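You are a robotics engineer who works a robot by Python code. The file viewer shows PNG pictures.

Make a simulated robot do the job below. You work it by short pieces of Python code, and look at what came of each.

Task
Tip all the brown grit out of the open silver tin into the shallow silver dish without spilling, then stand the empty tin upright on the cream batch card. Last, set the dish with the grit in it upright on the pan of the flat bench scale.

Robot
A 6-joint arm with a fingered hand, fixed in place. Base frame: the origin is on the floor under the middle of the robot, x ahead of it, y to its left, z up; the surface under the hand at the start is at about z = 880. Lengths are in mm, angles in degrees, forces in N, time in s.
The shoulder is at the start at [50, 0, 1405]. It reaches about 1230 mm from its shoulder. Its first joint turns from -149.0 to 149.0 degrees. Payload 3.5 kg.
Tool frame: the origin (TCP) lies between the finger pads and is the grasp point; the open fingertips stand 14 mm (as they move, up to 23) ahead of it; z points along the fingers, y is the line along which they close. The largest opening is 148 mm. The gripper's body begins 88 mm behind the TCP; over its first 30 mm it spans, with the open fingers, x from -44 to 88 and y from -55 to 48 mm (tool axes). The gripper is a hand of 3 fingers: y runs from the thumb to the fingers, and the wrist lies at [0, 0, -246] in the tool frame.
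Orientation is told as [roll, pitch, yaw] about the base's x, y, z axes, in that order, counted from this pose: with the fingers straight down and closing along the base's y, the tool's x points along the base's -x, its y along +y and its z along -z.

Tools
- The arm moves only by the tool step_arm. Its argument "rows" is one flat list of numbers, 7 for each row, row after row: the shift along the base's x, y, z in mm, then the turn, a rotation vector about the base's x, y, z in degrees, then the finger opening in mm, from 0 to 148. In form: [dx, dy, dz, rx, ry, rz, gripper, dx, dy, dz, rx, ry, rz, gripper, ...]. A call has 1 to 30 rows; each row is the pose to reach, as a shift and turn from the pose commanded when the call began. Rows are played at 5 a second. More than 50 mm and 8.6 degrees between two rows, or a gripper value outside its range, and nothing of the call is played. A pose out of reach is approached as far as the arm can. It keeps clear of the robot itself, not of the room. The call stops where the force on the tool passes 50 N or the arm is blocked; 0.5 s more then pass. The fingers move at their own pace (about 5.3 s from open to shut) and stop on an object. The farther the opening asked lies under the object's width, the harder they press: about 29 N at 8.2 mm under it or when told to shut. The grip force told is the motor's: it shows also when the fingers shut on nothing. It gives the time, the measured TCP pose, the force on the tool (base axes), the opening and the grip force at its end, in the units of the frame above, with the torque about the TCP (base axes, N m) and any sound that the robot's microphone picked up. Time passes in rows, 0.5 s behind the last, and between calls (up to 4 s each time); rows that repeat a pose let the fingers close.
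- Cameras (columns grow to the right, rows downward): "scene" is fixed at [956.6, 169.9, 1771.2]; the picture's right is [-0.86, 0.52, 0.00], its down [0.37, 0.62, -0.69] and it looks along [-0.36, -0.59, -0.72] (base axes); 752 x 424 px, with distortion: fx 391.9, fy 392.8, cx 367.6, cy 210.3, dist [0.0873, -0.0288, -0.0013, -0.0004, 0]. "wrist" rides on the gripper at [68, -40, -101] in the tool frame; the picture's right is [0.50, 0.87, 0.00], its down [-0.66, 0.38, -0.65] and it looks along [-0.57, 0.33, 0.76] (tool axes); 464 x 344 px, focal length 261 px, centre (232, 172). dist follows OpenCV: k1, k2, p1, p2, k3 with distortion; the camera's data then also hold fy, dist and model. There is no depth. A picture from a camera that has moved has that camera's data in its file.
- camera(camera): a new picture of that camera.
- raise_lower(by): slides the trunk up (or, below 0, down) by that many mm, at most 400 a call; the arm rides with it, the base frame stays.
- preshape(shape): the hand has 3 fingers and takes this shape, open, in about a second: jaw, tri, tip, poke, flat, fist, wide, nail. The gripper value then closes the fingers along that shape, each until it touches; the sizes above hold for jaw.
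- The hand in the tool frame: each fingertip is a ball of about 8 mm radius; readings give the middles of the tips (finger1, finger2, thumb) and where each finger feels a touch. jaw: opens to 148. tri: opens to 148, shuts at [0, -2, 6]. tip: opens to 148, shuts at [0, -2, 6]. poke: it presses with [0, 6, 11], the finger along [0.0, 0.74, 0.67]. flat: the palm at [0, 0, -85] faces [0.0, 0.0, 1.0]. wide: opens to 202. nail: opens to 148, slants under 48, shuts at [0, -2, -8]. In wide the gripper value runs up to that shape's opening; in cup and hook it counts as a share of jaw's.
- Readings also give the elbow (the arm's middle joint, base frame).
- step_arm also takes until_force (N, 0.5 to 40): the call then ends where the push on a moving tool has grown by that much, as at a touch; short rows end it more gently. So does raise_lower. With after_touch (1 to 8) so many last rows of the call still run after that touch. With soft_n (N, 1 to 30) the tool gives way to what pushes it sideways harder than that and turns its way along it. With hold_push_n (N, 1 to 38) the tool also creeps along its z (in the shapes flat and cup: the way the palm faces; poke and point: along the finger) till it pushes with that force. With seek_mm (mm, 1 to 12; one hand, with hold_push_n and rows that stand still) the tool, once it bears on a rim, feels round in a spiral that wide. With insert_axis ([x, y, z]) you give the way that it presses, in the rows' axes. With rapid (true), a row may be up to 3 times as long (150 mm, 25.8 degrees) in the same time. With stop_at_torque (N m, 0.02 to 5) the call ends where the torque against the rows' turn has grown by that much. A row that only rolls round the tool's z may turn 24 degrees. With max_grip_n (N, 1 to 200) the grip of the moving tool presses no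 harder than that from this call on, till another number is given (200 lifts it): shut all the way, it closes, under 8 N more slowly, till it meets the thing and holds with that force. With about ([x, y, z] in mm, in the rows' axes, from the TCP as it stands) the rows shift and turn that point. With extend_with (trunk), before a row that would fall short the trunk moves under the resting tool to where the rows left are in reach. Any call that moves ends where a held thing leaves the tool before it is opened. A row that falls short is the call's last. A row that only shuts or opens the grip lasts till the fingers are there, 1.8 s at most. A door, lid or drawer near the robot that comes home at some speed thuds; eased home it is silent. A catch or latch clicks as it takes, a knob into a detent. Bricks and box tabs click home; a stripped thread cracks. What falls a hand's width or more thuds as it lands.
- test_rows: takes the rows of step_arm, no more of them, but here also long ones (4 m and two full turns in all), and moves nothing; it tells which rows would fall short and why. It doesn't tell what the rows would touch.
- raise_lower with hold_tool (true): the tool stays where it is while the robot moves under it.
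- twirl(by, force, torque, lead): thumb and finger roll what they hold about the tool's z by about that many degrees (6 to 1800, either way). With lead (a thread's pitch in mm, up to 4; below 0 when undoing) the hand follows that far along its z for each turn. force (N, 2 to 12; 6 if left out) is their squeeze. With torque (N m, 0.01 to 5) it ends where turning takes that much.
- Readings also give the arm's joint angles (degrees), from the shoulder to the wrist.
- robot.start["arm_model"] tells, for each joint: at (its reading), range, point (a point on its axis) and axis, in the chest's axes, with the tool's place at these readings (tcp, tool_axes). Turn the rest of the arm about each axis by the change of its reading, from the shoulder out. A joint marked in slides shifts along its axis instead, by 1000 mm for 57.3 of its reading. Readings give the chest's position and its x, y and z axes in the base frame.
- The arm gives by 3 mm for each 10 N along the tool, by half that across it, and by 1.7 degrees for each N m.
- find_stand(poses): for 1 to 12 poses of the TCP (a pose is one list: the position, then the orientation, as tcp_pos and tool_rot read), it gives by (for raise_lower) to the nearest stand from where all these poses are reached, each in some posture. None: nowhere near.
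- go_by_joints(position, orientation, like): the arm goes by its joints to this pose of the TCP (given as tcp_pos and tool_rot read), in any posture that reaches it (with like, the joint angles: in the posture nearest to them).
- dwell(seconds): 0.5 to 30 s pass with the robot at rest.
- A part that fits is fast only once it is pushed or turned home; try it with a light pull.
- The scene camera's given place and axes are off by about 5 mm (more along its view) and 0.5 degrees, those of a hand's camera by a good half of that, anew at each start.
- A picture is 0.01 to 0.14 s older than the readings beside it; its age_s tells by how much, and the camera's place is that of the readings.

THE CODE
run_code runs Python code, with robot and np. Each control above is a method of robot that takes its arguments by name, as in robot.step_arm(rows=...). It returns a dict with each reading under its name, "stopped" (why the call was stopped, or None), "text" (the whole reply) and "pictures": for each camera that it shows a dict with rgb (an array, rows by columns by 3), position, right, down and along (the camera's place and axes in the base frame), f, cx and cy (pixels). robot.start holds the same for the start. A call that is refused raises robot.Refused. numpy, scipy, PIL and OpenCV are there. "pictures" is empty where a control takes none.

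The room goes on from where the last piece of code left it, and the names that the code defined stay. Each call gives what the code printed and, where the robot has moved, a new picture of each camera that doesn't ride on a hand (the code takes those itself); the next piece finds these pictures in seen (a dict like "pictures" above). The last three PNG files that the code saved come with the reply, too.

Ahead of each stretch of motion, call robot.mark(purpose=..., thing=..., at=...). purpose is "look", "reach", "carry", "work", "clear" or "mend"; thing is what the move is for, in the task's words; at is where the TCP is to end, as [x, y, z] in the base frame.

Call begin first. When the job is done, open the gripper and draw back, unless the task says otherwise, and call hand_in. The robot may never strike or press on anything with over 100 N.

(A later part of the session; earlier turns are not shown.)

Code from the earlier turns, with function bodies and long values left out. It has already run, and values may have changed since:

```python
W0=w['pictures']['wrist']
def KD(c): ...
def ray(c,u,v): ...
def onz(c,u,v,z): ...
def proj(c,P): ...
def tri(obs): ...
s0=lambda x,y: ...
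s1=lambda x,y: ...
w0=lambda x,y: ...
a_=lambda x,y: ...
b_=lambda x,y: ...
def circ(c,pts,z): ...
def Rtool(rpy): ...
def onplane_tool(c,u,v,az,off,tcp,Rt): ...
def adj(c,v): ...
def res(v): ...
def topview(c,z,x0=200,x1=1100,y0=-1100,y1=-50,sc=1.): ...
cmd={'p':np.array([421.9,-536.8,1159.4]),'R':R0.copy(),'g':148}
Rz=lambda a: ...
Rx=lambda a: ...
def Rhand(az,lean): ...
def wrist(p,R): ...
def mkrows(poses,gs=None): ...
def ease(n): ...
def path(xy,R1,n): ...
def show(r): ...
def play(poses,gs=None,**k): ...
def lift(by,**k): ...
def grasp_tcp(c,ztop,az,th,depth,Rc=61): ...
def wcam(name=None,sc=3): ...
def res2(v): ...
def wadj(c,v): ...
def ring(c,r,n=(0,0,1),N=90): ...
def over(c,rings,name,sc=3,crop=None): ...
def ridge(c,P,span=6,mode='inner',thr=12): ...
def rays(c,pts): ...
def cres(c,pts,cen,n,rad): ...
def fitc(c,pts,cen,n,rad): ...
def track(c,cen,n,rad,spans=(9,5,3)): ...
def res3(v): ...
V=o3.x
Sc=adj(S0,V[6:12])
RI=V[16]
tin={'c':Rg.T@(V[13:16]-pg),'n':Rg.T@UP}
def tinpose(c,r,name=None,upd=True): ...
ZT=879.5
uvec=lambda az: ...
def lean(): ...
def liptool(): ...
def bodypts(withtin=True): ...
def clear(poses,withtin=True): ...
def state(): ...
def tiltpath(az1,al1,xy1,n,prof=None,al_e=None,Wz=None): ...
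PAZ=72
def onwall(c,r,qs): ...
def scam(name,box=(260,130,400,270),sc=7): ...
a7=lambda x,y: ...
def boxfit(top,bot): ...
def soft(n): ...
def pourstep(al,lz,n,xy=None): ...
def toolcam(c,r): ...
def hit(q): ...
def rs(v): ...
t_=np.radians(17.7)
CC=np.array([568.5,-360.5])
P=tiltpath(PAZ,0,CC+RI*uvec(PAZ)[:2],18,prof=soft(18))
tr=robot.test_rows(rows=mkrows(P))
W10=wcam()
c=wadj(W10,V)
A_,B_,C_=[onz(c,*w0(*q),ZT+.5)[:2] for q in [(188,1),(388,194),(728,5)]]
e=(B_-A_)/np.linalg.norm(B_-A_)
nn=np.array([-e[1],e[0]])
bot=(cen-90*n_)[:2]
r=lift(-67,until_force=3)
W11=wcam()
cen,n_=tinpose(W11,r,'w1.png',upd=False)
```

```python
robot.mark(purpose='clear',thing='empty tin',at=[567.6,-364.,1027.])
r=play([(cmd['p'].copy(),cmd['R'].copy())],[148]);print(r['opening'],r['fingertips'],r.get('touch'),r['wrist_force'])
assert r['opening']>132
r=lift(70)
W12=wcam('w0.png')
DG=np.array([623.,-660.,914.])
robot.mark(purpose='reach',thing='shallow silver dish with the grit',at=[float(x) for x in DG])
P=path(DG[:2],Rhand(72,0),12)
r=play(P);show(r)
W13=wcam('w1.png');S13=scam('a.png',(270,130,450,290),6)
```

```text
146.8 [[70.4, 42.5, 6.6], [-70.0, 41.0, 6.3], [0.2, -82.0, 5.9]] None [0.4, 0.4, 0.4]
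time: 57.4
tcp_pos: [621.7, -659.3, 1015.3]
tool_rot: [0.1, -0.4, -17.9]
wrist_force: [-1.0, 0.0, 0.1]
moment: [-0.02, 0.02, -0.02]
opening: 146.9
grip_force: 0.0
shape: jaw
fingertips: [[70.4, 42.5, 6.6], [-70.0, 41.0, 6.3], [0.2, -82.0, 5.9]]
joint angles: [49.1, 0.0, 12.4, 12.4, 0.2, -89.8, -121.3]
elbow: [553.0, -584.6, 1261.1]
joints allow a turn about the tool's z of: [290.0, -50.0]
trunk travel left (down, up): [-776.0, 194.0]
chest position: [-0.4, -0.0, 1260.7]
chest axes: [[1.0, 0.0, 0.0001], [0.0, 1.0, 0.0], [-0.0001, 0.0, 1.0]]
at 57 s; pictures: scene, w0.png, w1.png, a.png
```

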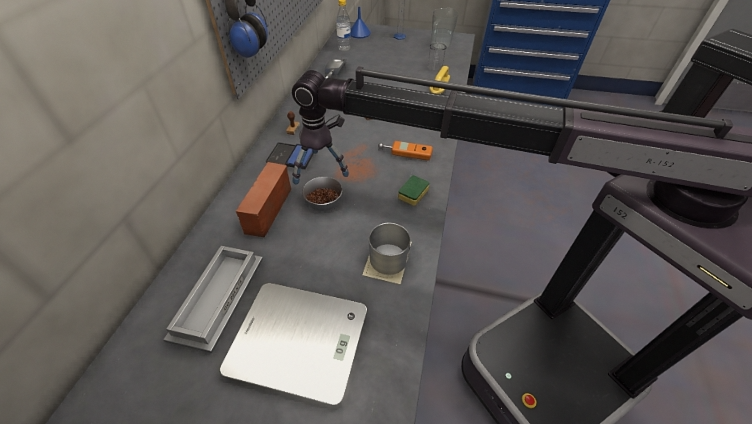

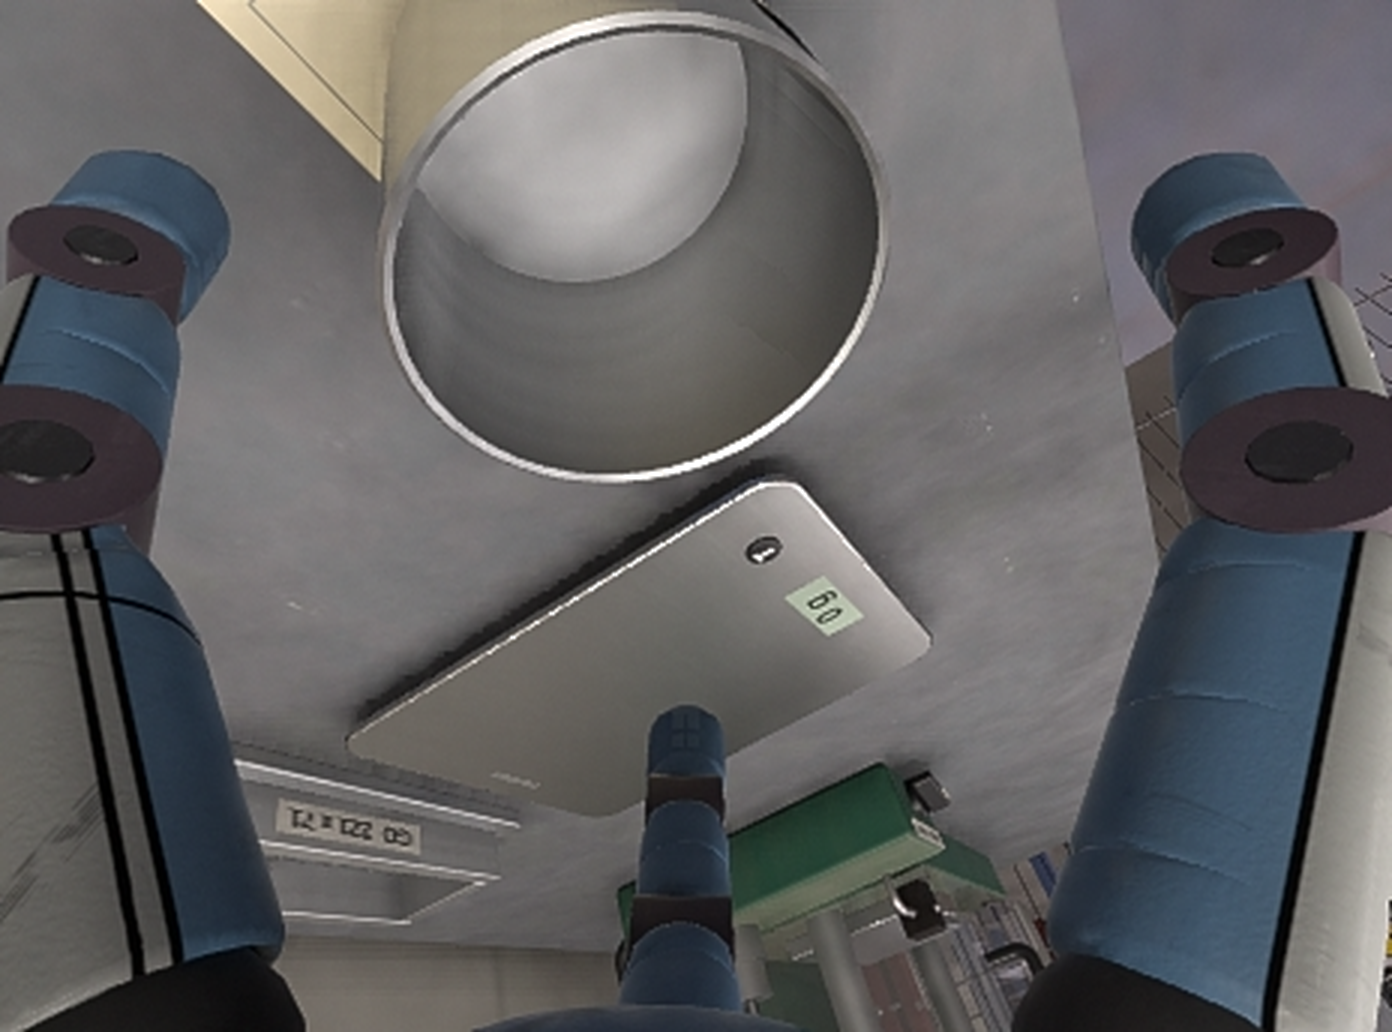

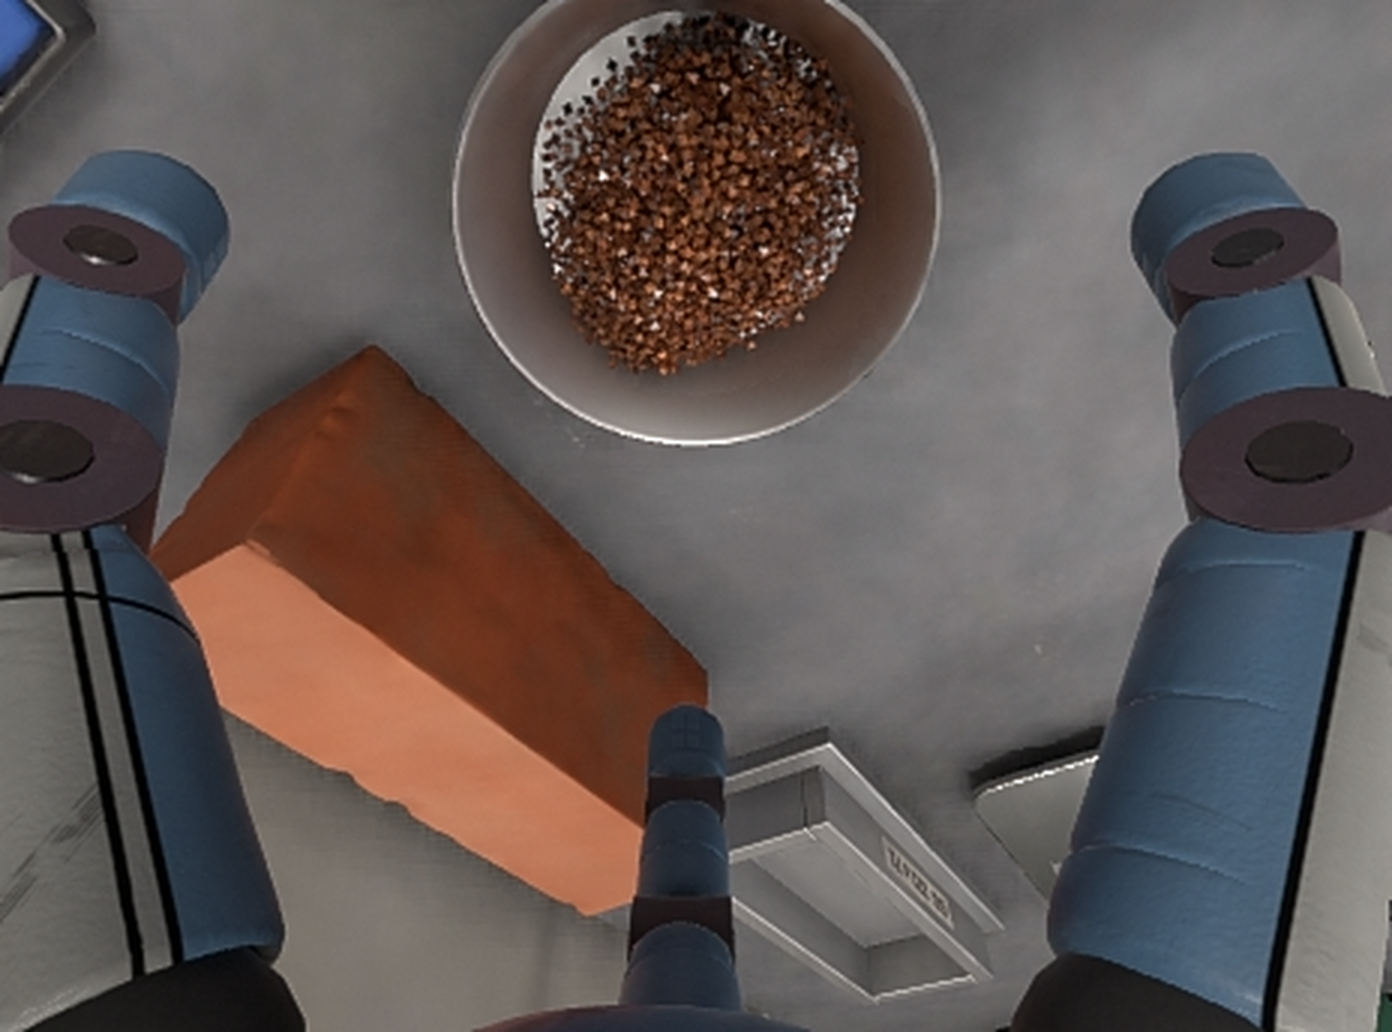

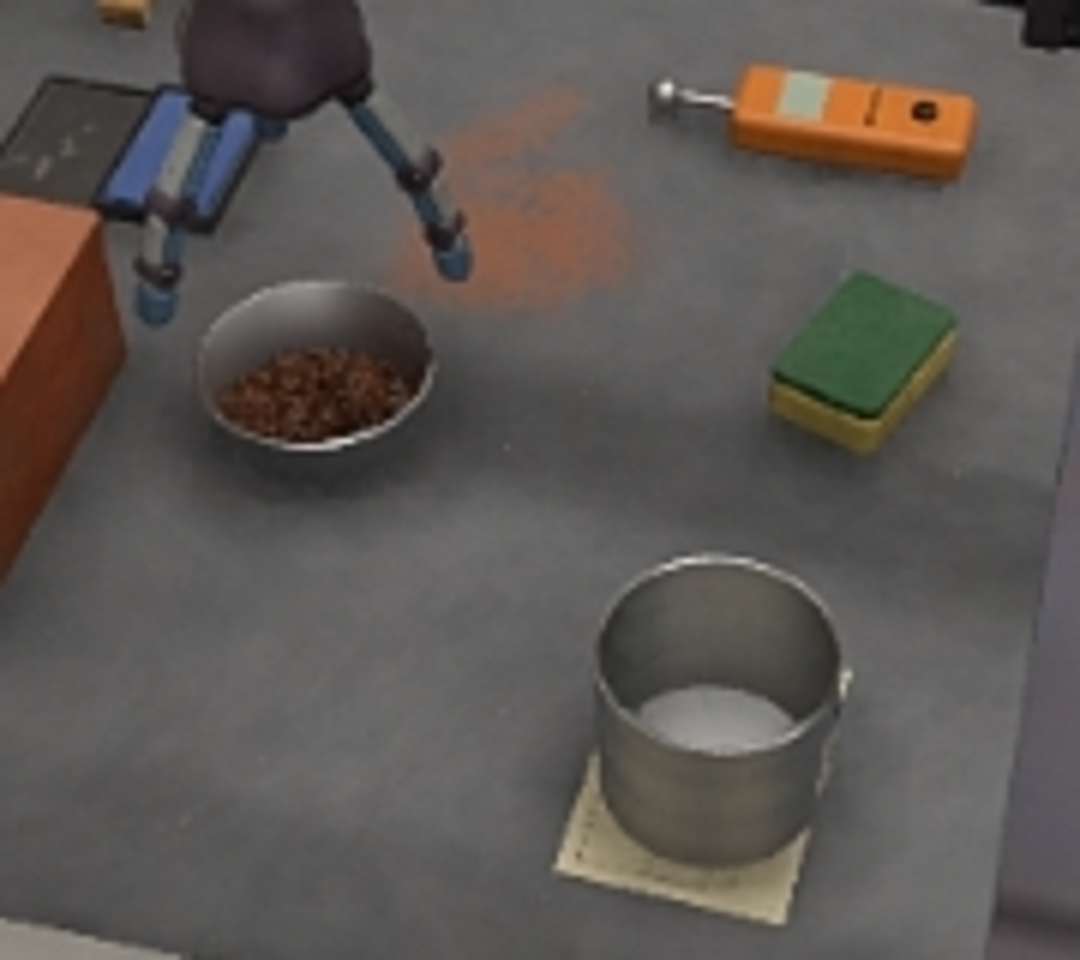

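```python
d13=[w0(*q) for q in [(545,5),(495,62),(465,130),(455,200),(467,280),(505,350),(560,402),(630,434),(695,442),(770,431),(840,396),(895,338),(928,270),(939,200),(925,120),(885,50),(840,5)]]
for z in (915,918,921,924): print(z,circ(wadj(W13,V),d13,z),circ(W13,d13,z))
print('btn',tri([(Sc,*s1(804,465)),(wadj(W0,V),*w0(806,710)),(wadj(W12,V),*w0(763,550))]))
print('disp',tri([(Sc,*s1(767,589)),(wadj(W0,V),*w0(822,765)),(wadj(W12,V),*w0(824,606))]))
K_=np.array([onz(Sc,*s1(*q),896) for q in [(457,326),(876,419),(762,828),(270,698)]]);print(K_,K_.mean(0))
```

```text
915 (array([ 619.8, -659.7,   62.5]), np.float64(0.6)) (array([ 623.7, -658.8,   62.9]), np.float64(0.7))
918 (array([ 618.6, -659.9,   61.6]), np.float64(0.6)) (array([ 622.5, -659.1,   62. ]), np.float64(0.6))
921 (array([ 617.4, -660.2,   60.7]), np.float64(0.6)) (array([ 621.3, -659.3,   61. ]), np.float64(0.6))
924 (array([ 616.2, -660.4,   59.7]), np.float64(0.6)) (array([ 620.1, -659.6,   60.1]), np.float64(0.6))
btn (array([ 748. , -251.4,  896.4]), [0.1, 0.7, 0.6])
disp (array([ 803.7, -196.1,  895.9]), [0.1, 1.1, 1.2])
[[ 891.4 -454.1  896. ]
 [ 694.7 -255.3  896. ]
 [ 864.9  -87.8  896. ]
 [1059.4 -284.3  896. ]] [ 877.6 -270.4  896. ]
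at 57 s; pictures: none, as the robot has not moved
```

```python
DG=np.array([622.,-660.,912.])
robot.mark(purpose='reach',thing='shallow silver dish with the grit',at=[float(x) for x in DG])
r=lift(DG[2]-cmd['p'][2]);print(r['tcp_pos'],r['wrist_force'],r.get('touch'))
W14=wcam('w0.png')
assert not r['stopped']
r=play([(DG.copy(),cmd['R'].copy())]*2,[125,80],max_grip_n=14);show(r)
W15=wcam('w1.png')
```

```text
[623.0, -658.9, 911.6] [-0.4, 0.7, 0.3] None
time: 60.7
tcp_pos: [622.3, -659.8, 910.9]
tool_rot: [0.0, -0.4, -17.9]
wrist_force: [0.0, -0.4, 0.2]
moment: [-0.02, -0.03, -0.04]
opening: 112.0
grip_force: 13.9
shape: jaw
fingertips: [[53.1, 30.3, 7.0], [-54.3, 30.5, 7.0], [-0.5, -65.9, 7.0]]
touch: [[50.3, 28.8, 2.9], [-50.0, 28.9, 1.8], [1.1, -61.9, -9.3]]
joint angles: [49.1, 0.0, 12.4, 12.4, 0.2, -89.7, -121.3]
elbow: [553.8, -584.4, 1156.2]
joints allow a turn about the tool's z of: [290.0, -50.0]
trunk travel left (down, up): [-672.0, 298.0]
chest position: [-0.2, -0.5, 1157.4]
chest axes: [[1.0, 0.0, 0.0], [0.0, 1.0, 0.0002], [0.0, -0.0002, 1.0]]
at 61 s; pictures: scene, w0.png, w1.png
```

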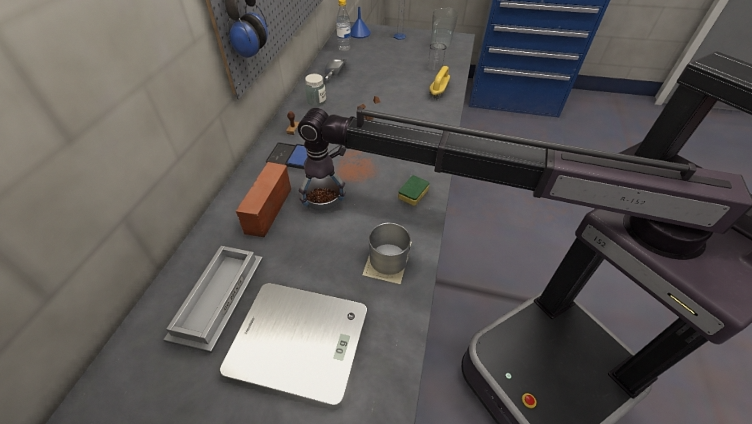

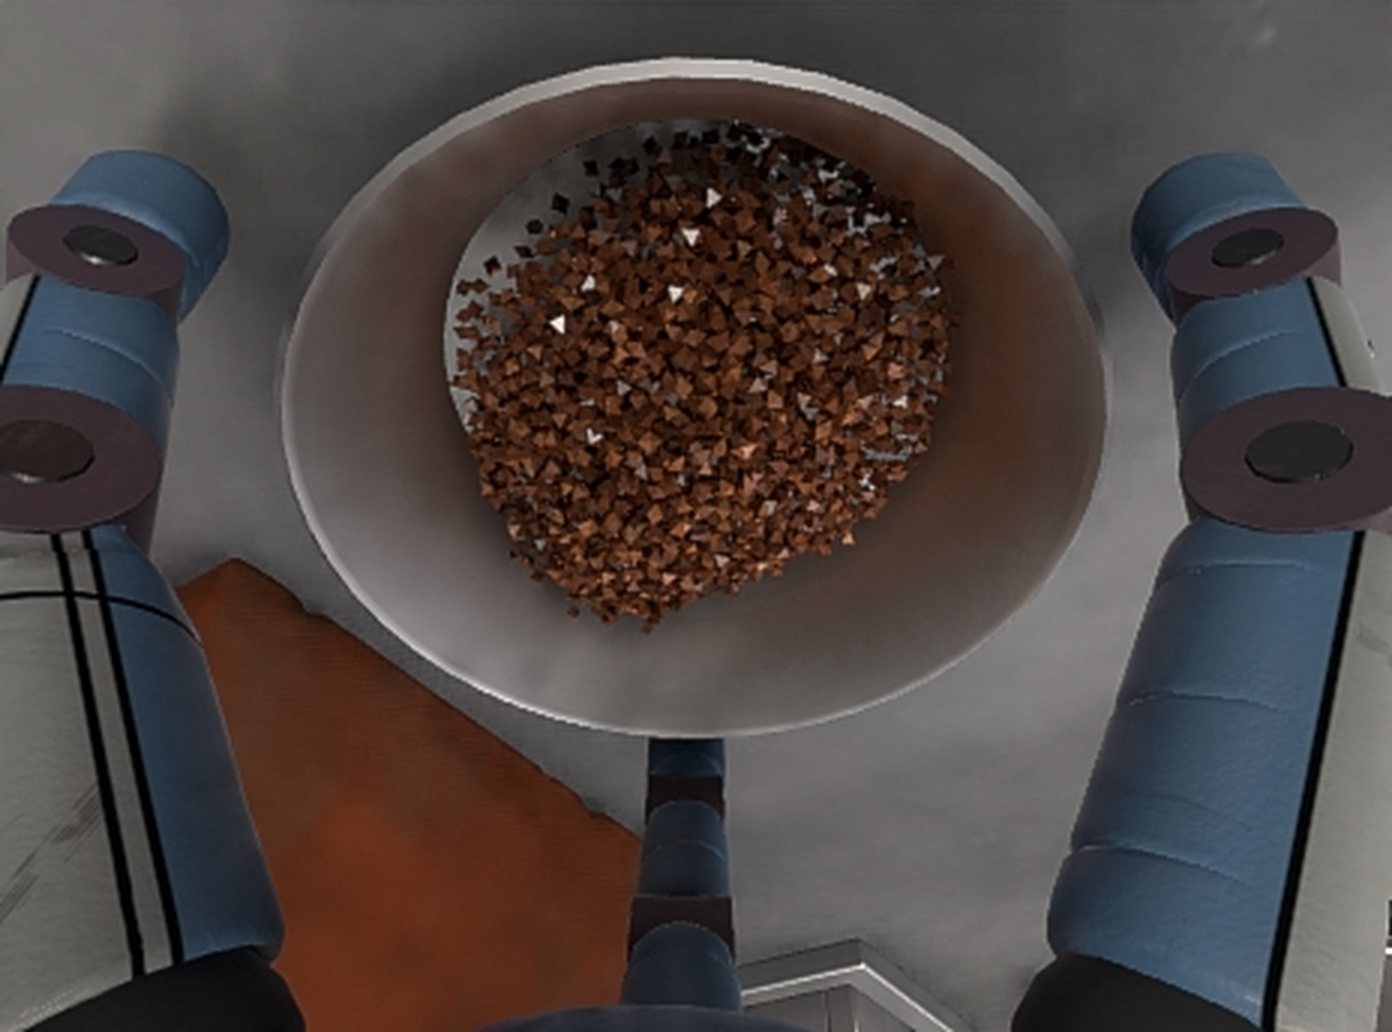

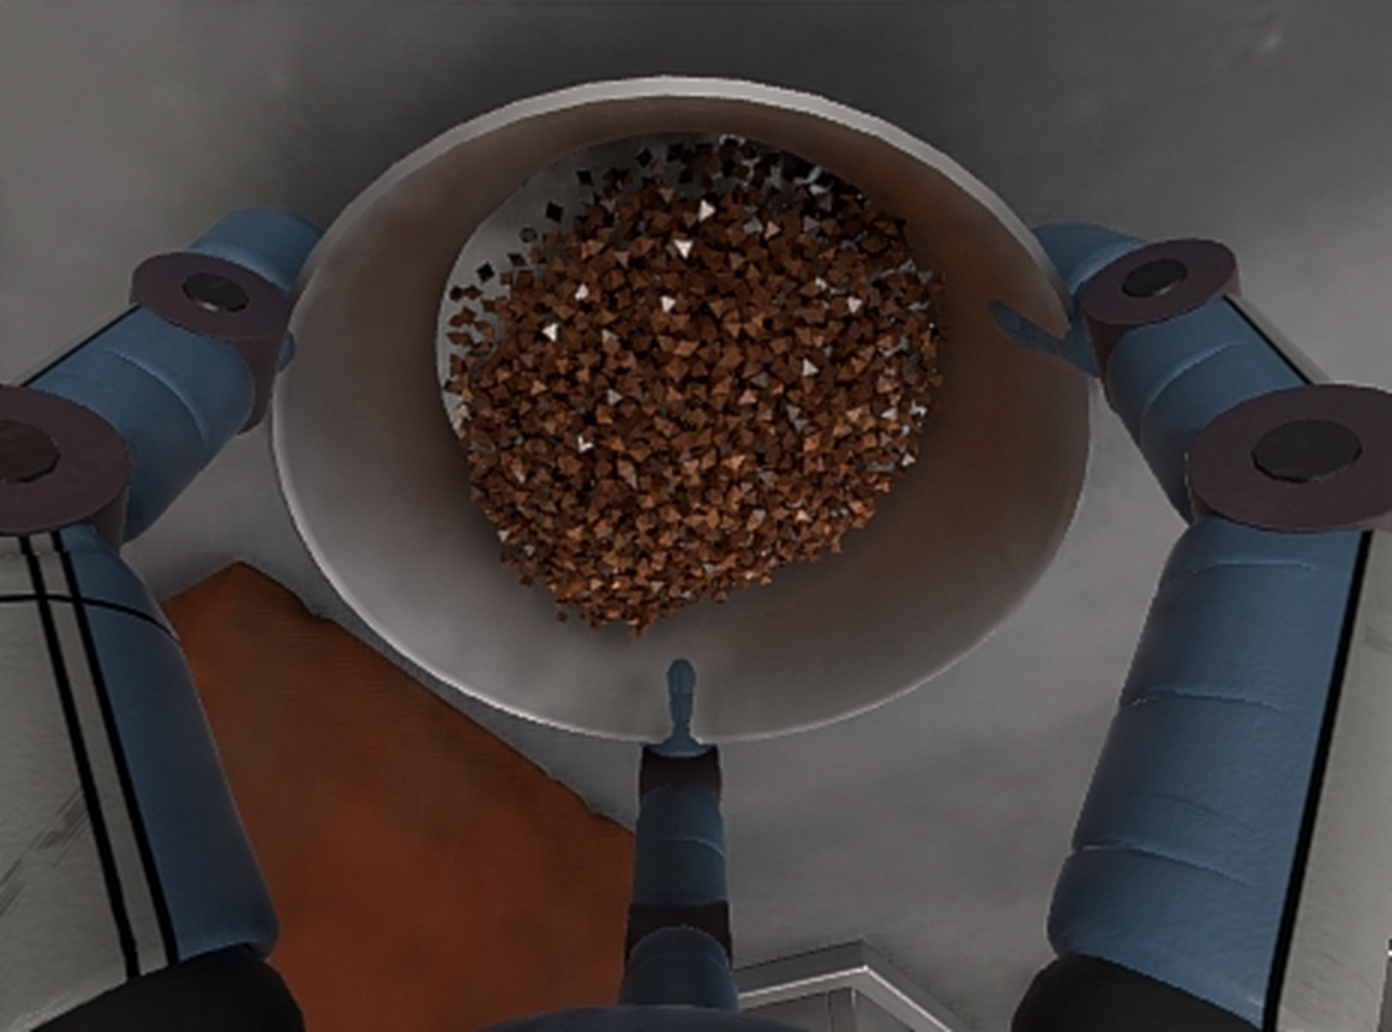

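```python
SP=np.array([880.,-273.,927.5])
robot.mark(purpose='carry',thing='dish with the grit onto the pan of the bench scale',at=[float(x) for x in SP])
r=lift(50);print(r['tcp_pos'],r['wrist_force'],r['opening'],r.get('touch'))
W16=wcam('w0.png')
assert not r['stopped'] and r['opening']>106 and r['grip_force']>8
P=path(SP[:2],cmd['R'],22);print(clear(P,False))
tr=robot.test_rows(rows=mkrows(P));assert 'every row' in tr['text'],tr['text']
r=play(P);show(r)
W17=wcam('w1.png')
```

```text
[621.2, -658.3, 961.5] [0.3, -0.4, -1.9] 111.2 [[50.6, 29.1, 2.7], [-50.3, 29.5, 2.5], [1.1, -61.7, -9.2]]
{'fingers': {'bench': 73, 'dish': 33, 'brick': 61}, 'palm': {'bench': 168, 'dish': 128, 'brick': 89}, 'cam': {'bench': 159, 'dish': 119, 'brick': 153}}
time: 67.8
tcp_pos: [879.3, -272.3, 964.0]
tool_rot: [0.1, -0.4, -17.9]
wrist_force: [-0.7, 0.7, -2.2]
moment: [0.06, -0.01, 0.0]
opening: 111.2
grip_force: 14.3
shape: jaw
fingertips: [[53.8, 28.1, 5.5], [-53.4, 27.7, 6.8], [-0.8, -68.4, 6.0]]
touch: [[50.2, 27.0, 2.9], [-49.7, 26.0, 2.5], [0.6, -63.0, -9.4]]
joint angles: [18.2, 0.0, 12.4, 12.4, 0.1, -89.7, -90.3]
elbow: [784.9, -241.7, 1208.2]
joints allow a turn about the tool's z of: [260.0, -80.0]
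trunk travel left (down, up): [-722.0, 248.0]
chest position: [0.1, -0.2, 1208.1]
chest axes: [[1.0, 0.0, -0.0001], [0.0, 1.0, 0.0001], [0.0001, -0.0001, 1.0]]
at 68 s; pictures: scene, w0.png, w1.png
```

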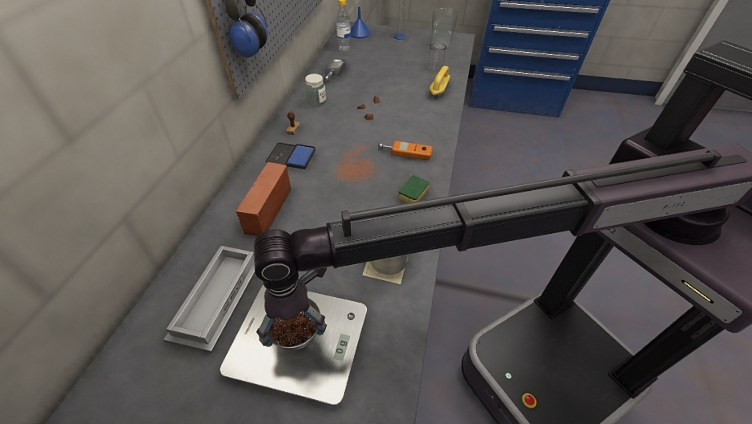

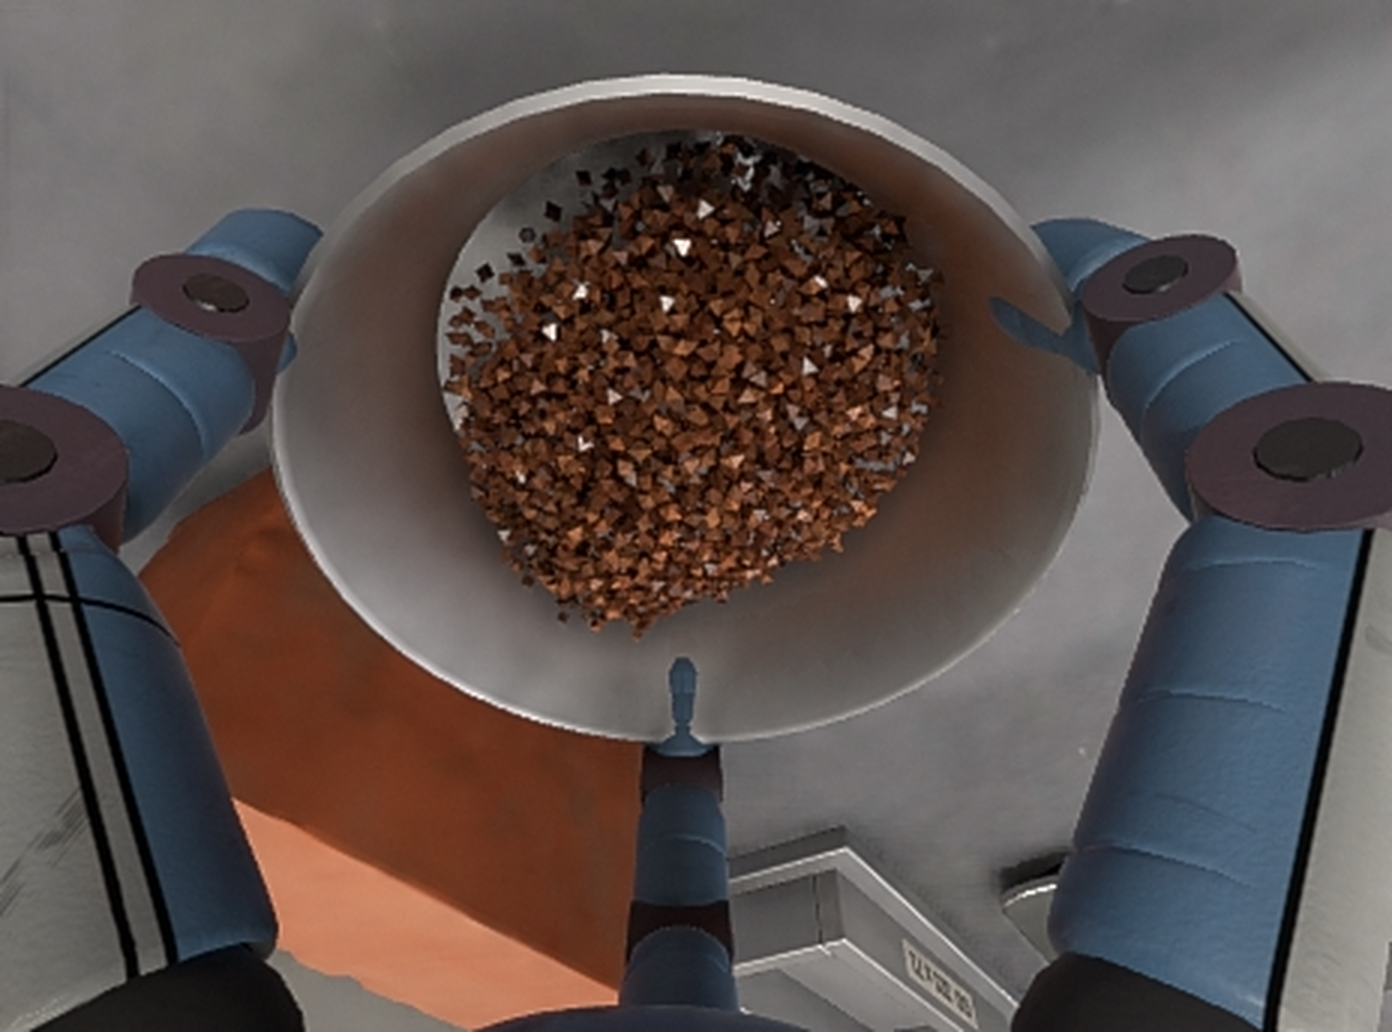

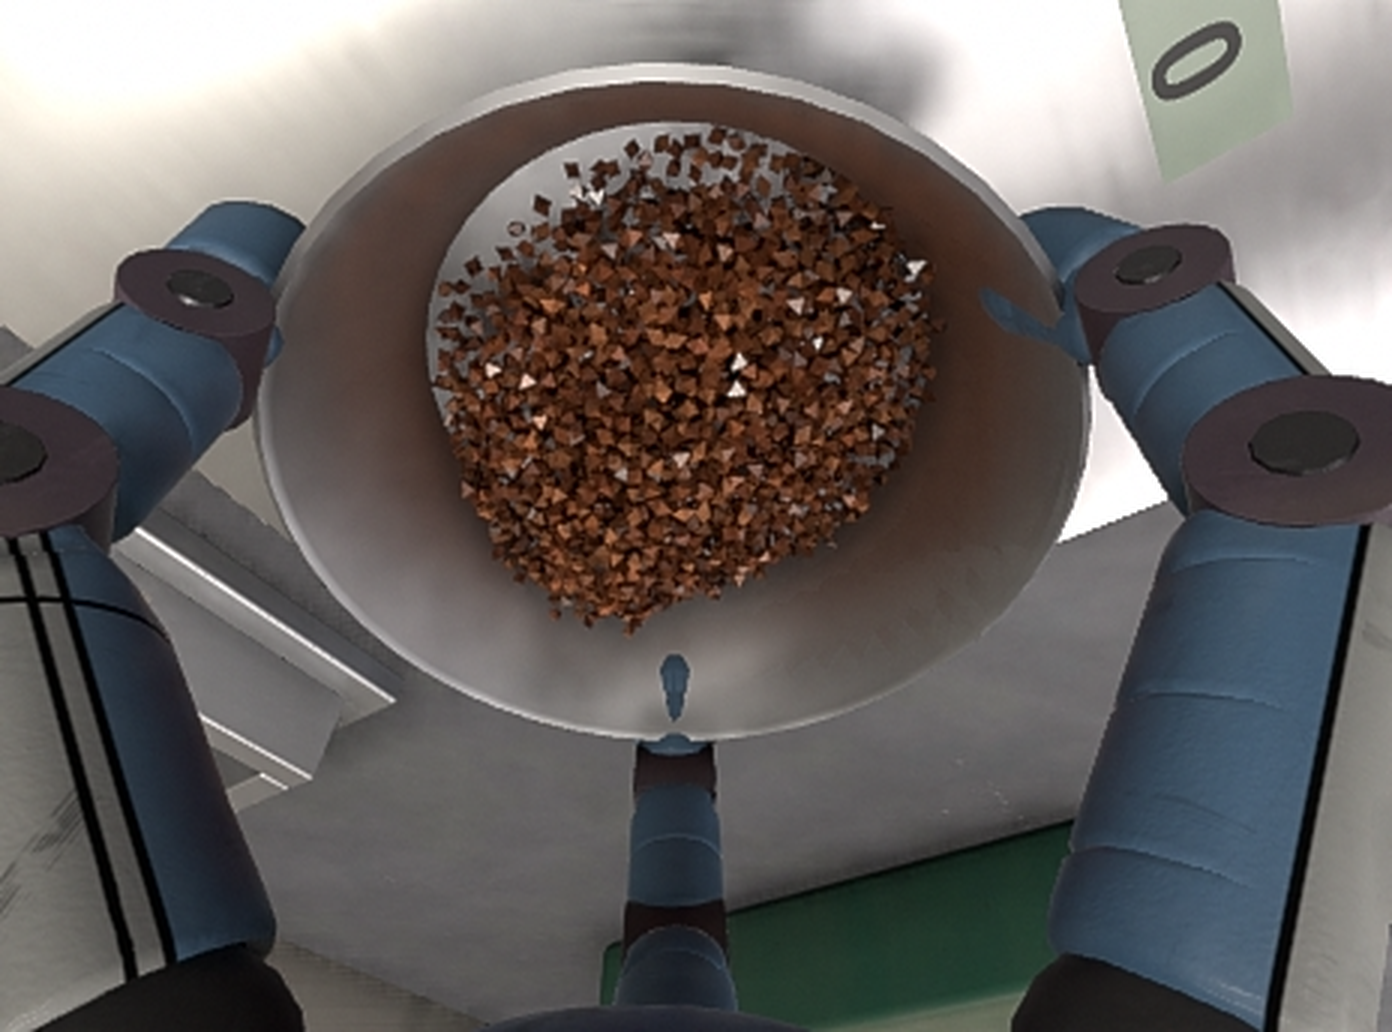

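```python
r=lift(-41,until_force=3);show(r)
W18=wcam('w1.png');scam('a.png',(210,260,390,420),6);
```

```text
STOPPED the force on the tool changed by as much as was asked; the commanded pose is now the measured one
time: 70.7
tcp_pos: [879.9, -272.9, 928.8]
tool_rot: [0.0, -0.4, -17.9]
wrist_force: [0.9, 0.6, -2.0]
moment: [0.01, 0.01, 0.02]
opening: 110.8
grip_force: 14.2
shape: jaw
fingertips: [[53.9, 26.9, 6.2], [-54.9, 27.9, 7.0], [-0.3, -65.9, 5.7]]
touch: [[50.4, 25.0, 5.0], [-51.4, 26.8, 1.7], [1.6, -62.4, -10.9]]
joint angles: [18.2, 0.0, 12.4, 12.4, 0.0, -89.7, -90.4]
elbow: [781.8, -242.5, 1173.7]
trunk travel left (down, up): [-689.0, 281.0]
chest position: [0.2, 0.2, 1173.5]
chest axes: [[1.0, 0.0, -0.0002], [0.0, 1.0, 0.0001], [0.0002, -0.0001, 1.0]]
stopped: the force on the tool changed by as much as was asked; the commanded pose is now the measured one
at 71 s; pictures: scene, w1.png, a.png
```

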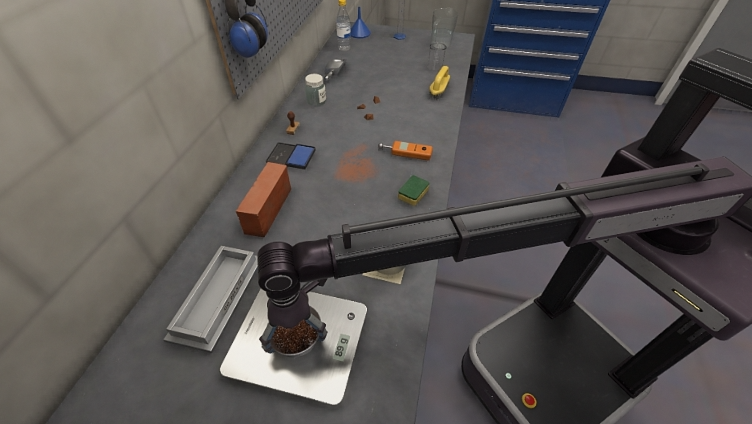

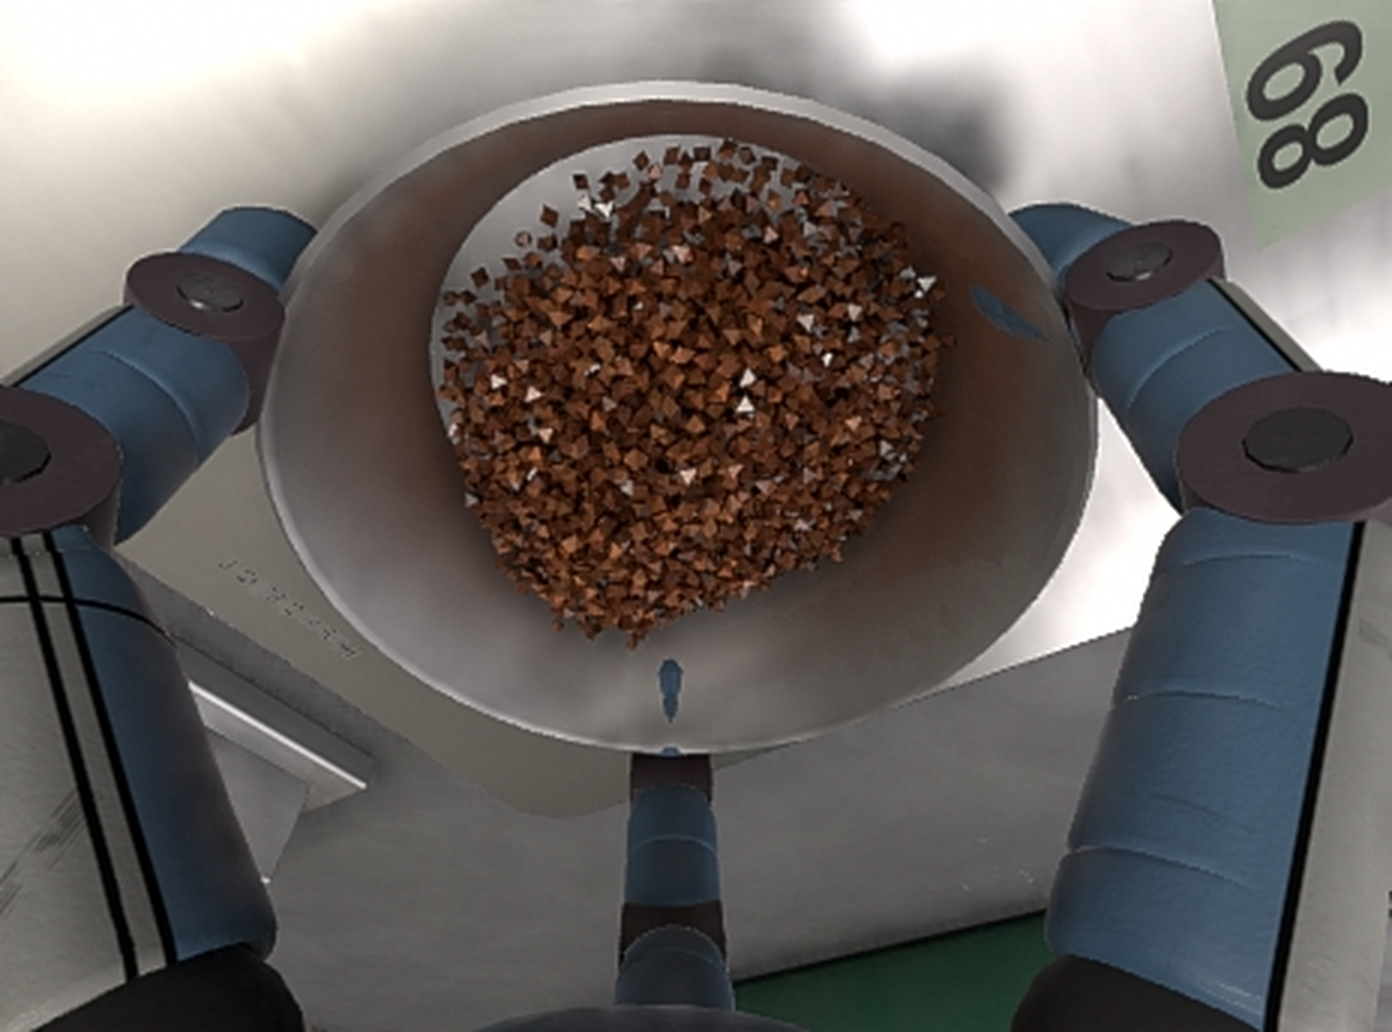

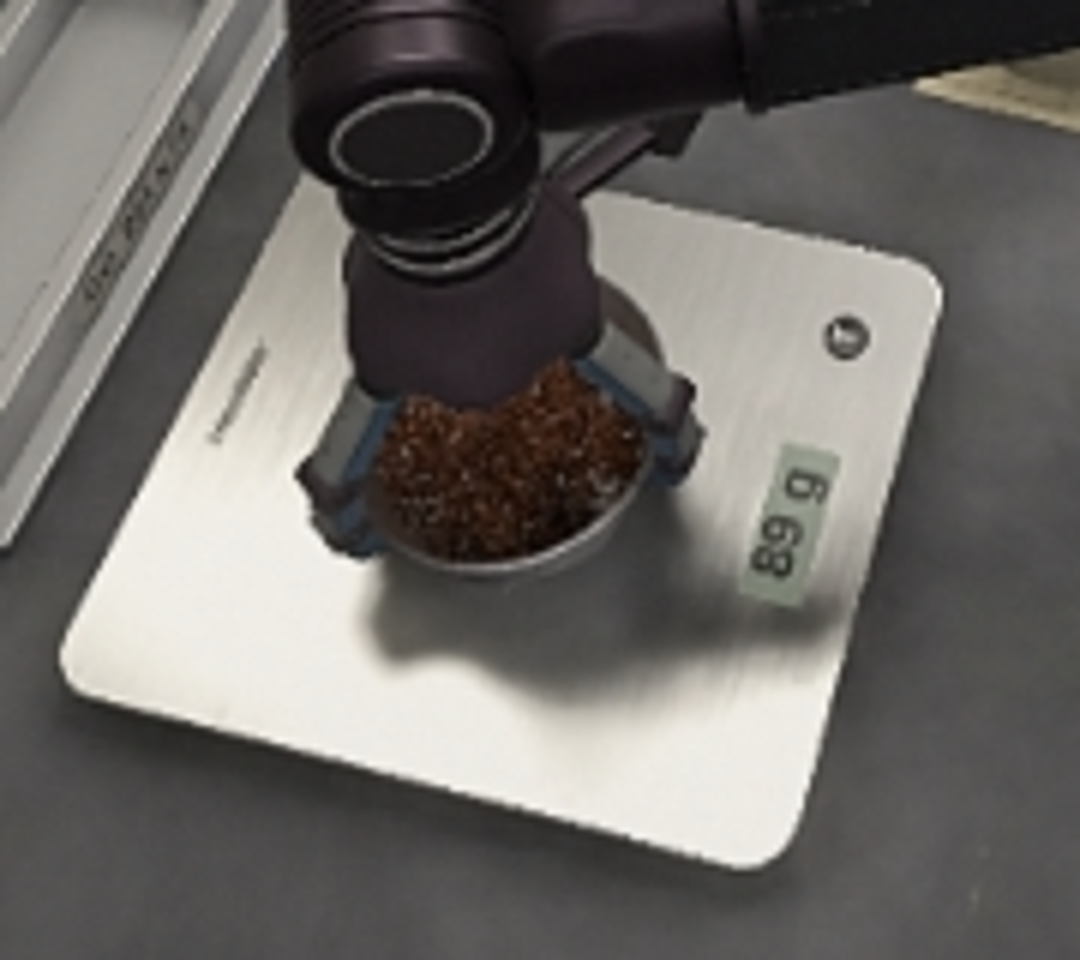

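```python
robot.mark(purpose='clear',thing='dish with the grit',at=[879.9,-272.9,1069.])
r=play([(cmd['p'].copy(),cmd['R'].copy())],[148]);print(r['opening'],r.get('touch'),r['wrist_force'])
assert r['opening']>138
r=lift(140);show(r)
W19=wcam('w1.png');scam('a.png',(150,90,480,420),4);
```

```text
147.4 None [-0.2, 0.5, 0.3]
time: 74.4
tcp_pos: [879.5, -271.7, 1069.6]
tool_rot: [0.1, -0.4, -17.9]
wrist_force: [-0.5, -0.8, 0.0]
moment: [0.02, 0.01, 0.0]
opening: 147.5
grip_force: 0.0
shape: jaw
fingertips: [[71.4, 40.7, 5.5], [-70.4, 40.0, 5.9], [-0.1, -81.5, 5.7]]
joint angles: [18.2, 0.0, 12.4, 12.4, 0.1, -89.7, -90.4]
elbow: [782.2, -239.5, 1312.9]
trunk travel left (down, up): [-829.0, 141.0]
chest position: [-0.9, 0.0, 1315.5]
chest axes: [[1.0, 0.0, 0.0], [0.0, 1.0, 0.0], [0.0, 0.0, 1.0]]
at 74 s; pictures: scene, w1.png, a.png
```

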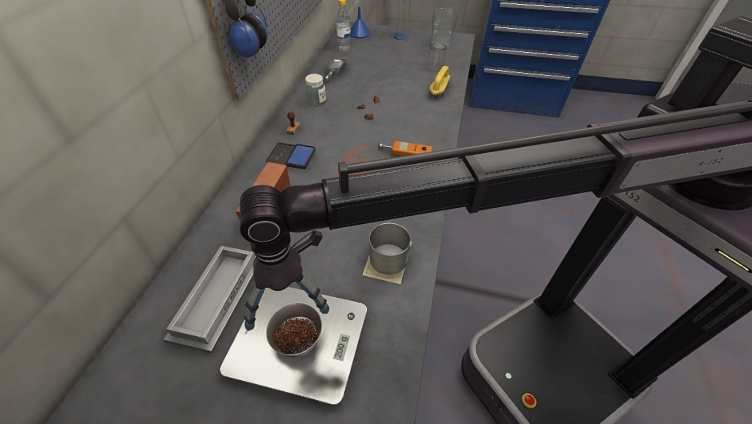

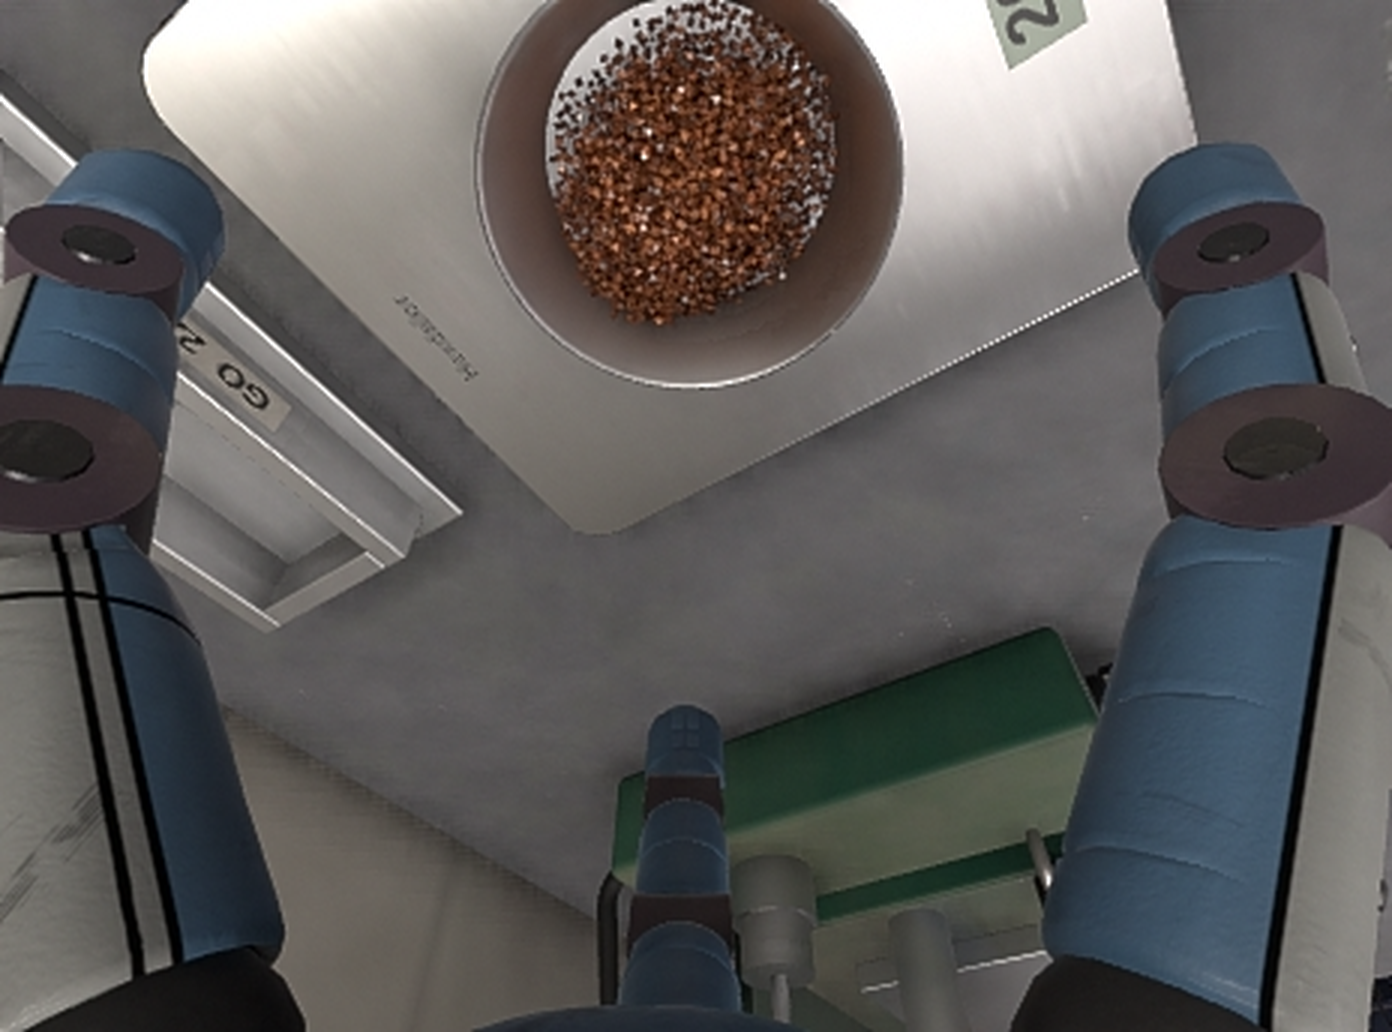

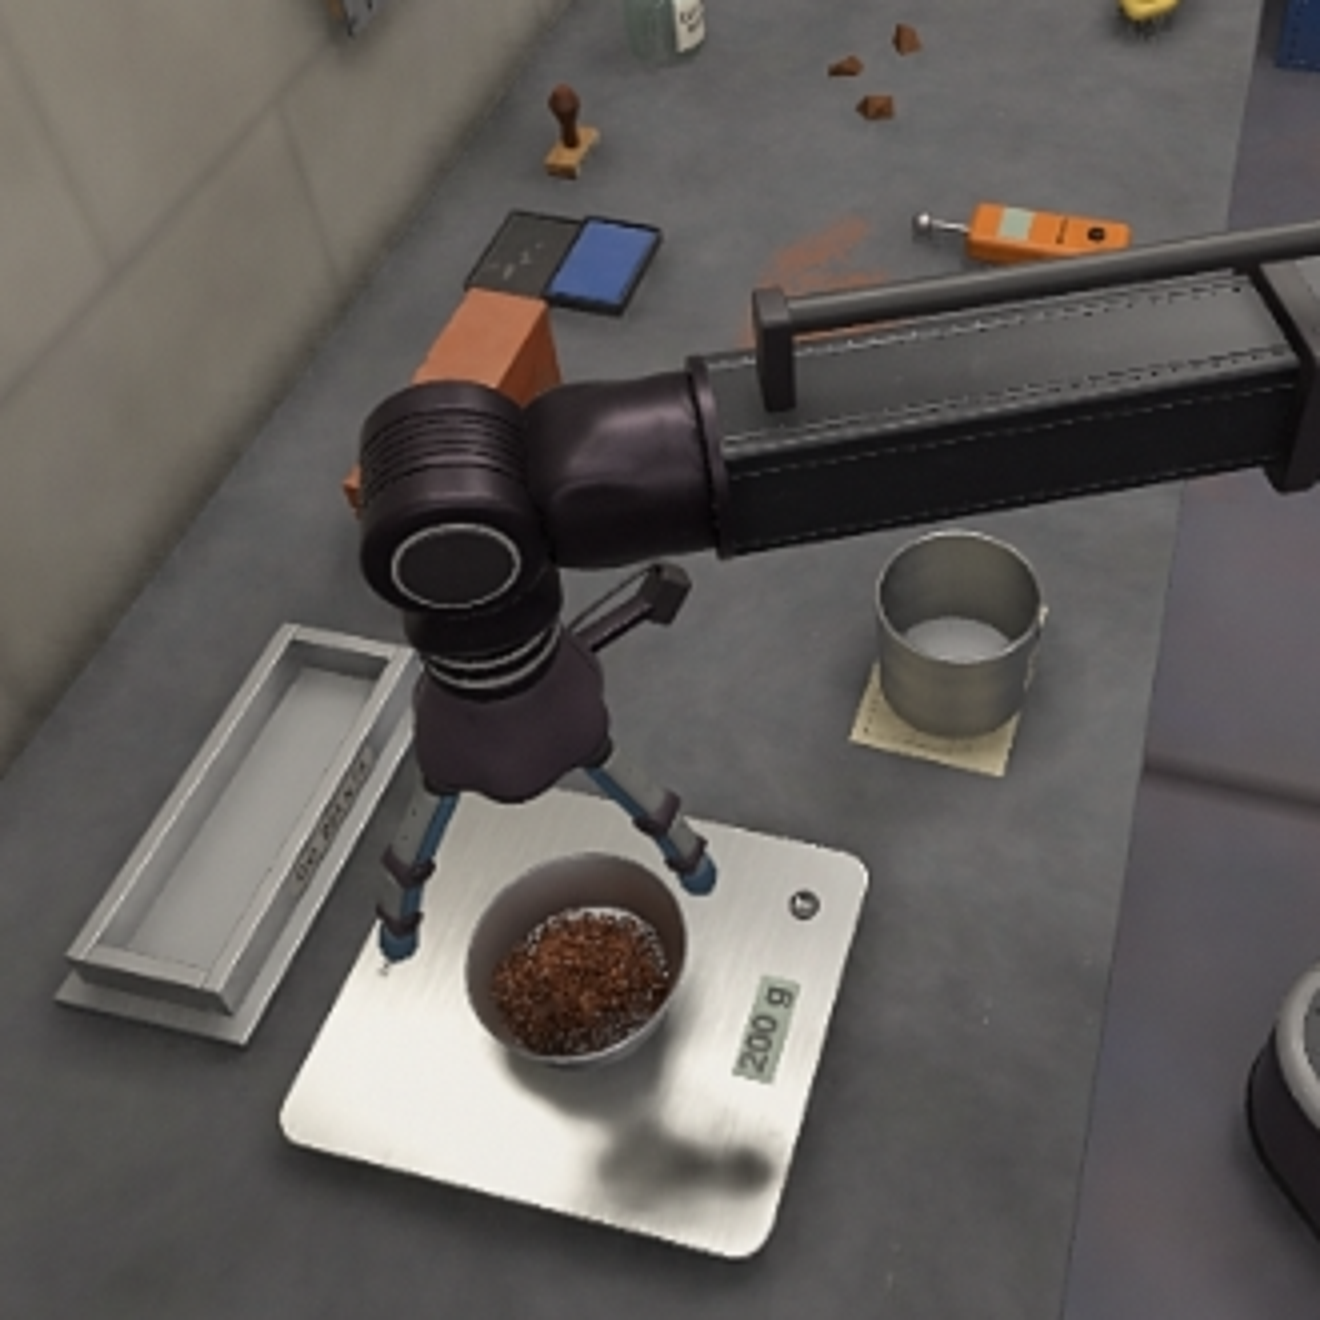

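Request:
hand_in()

```text
Handed in.
```

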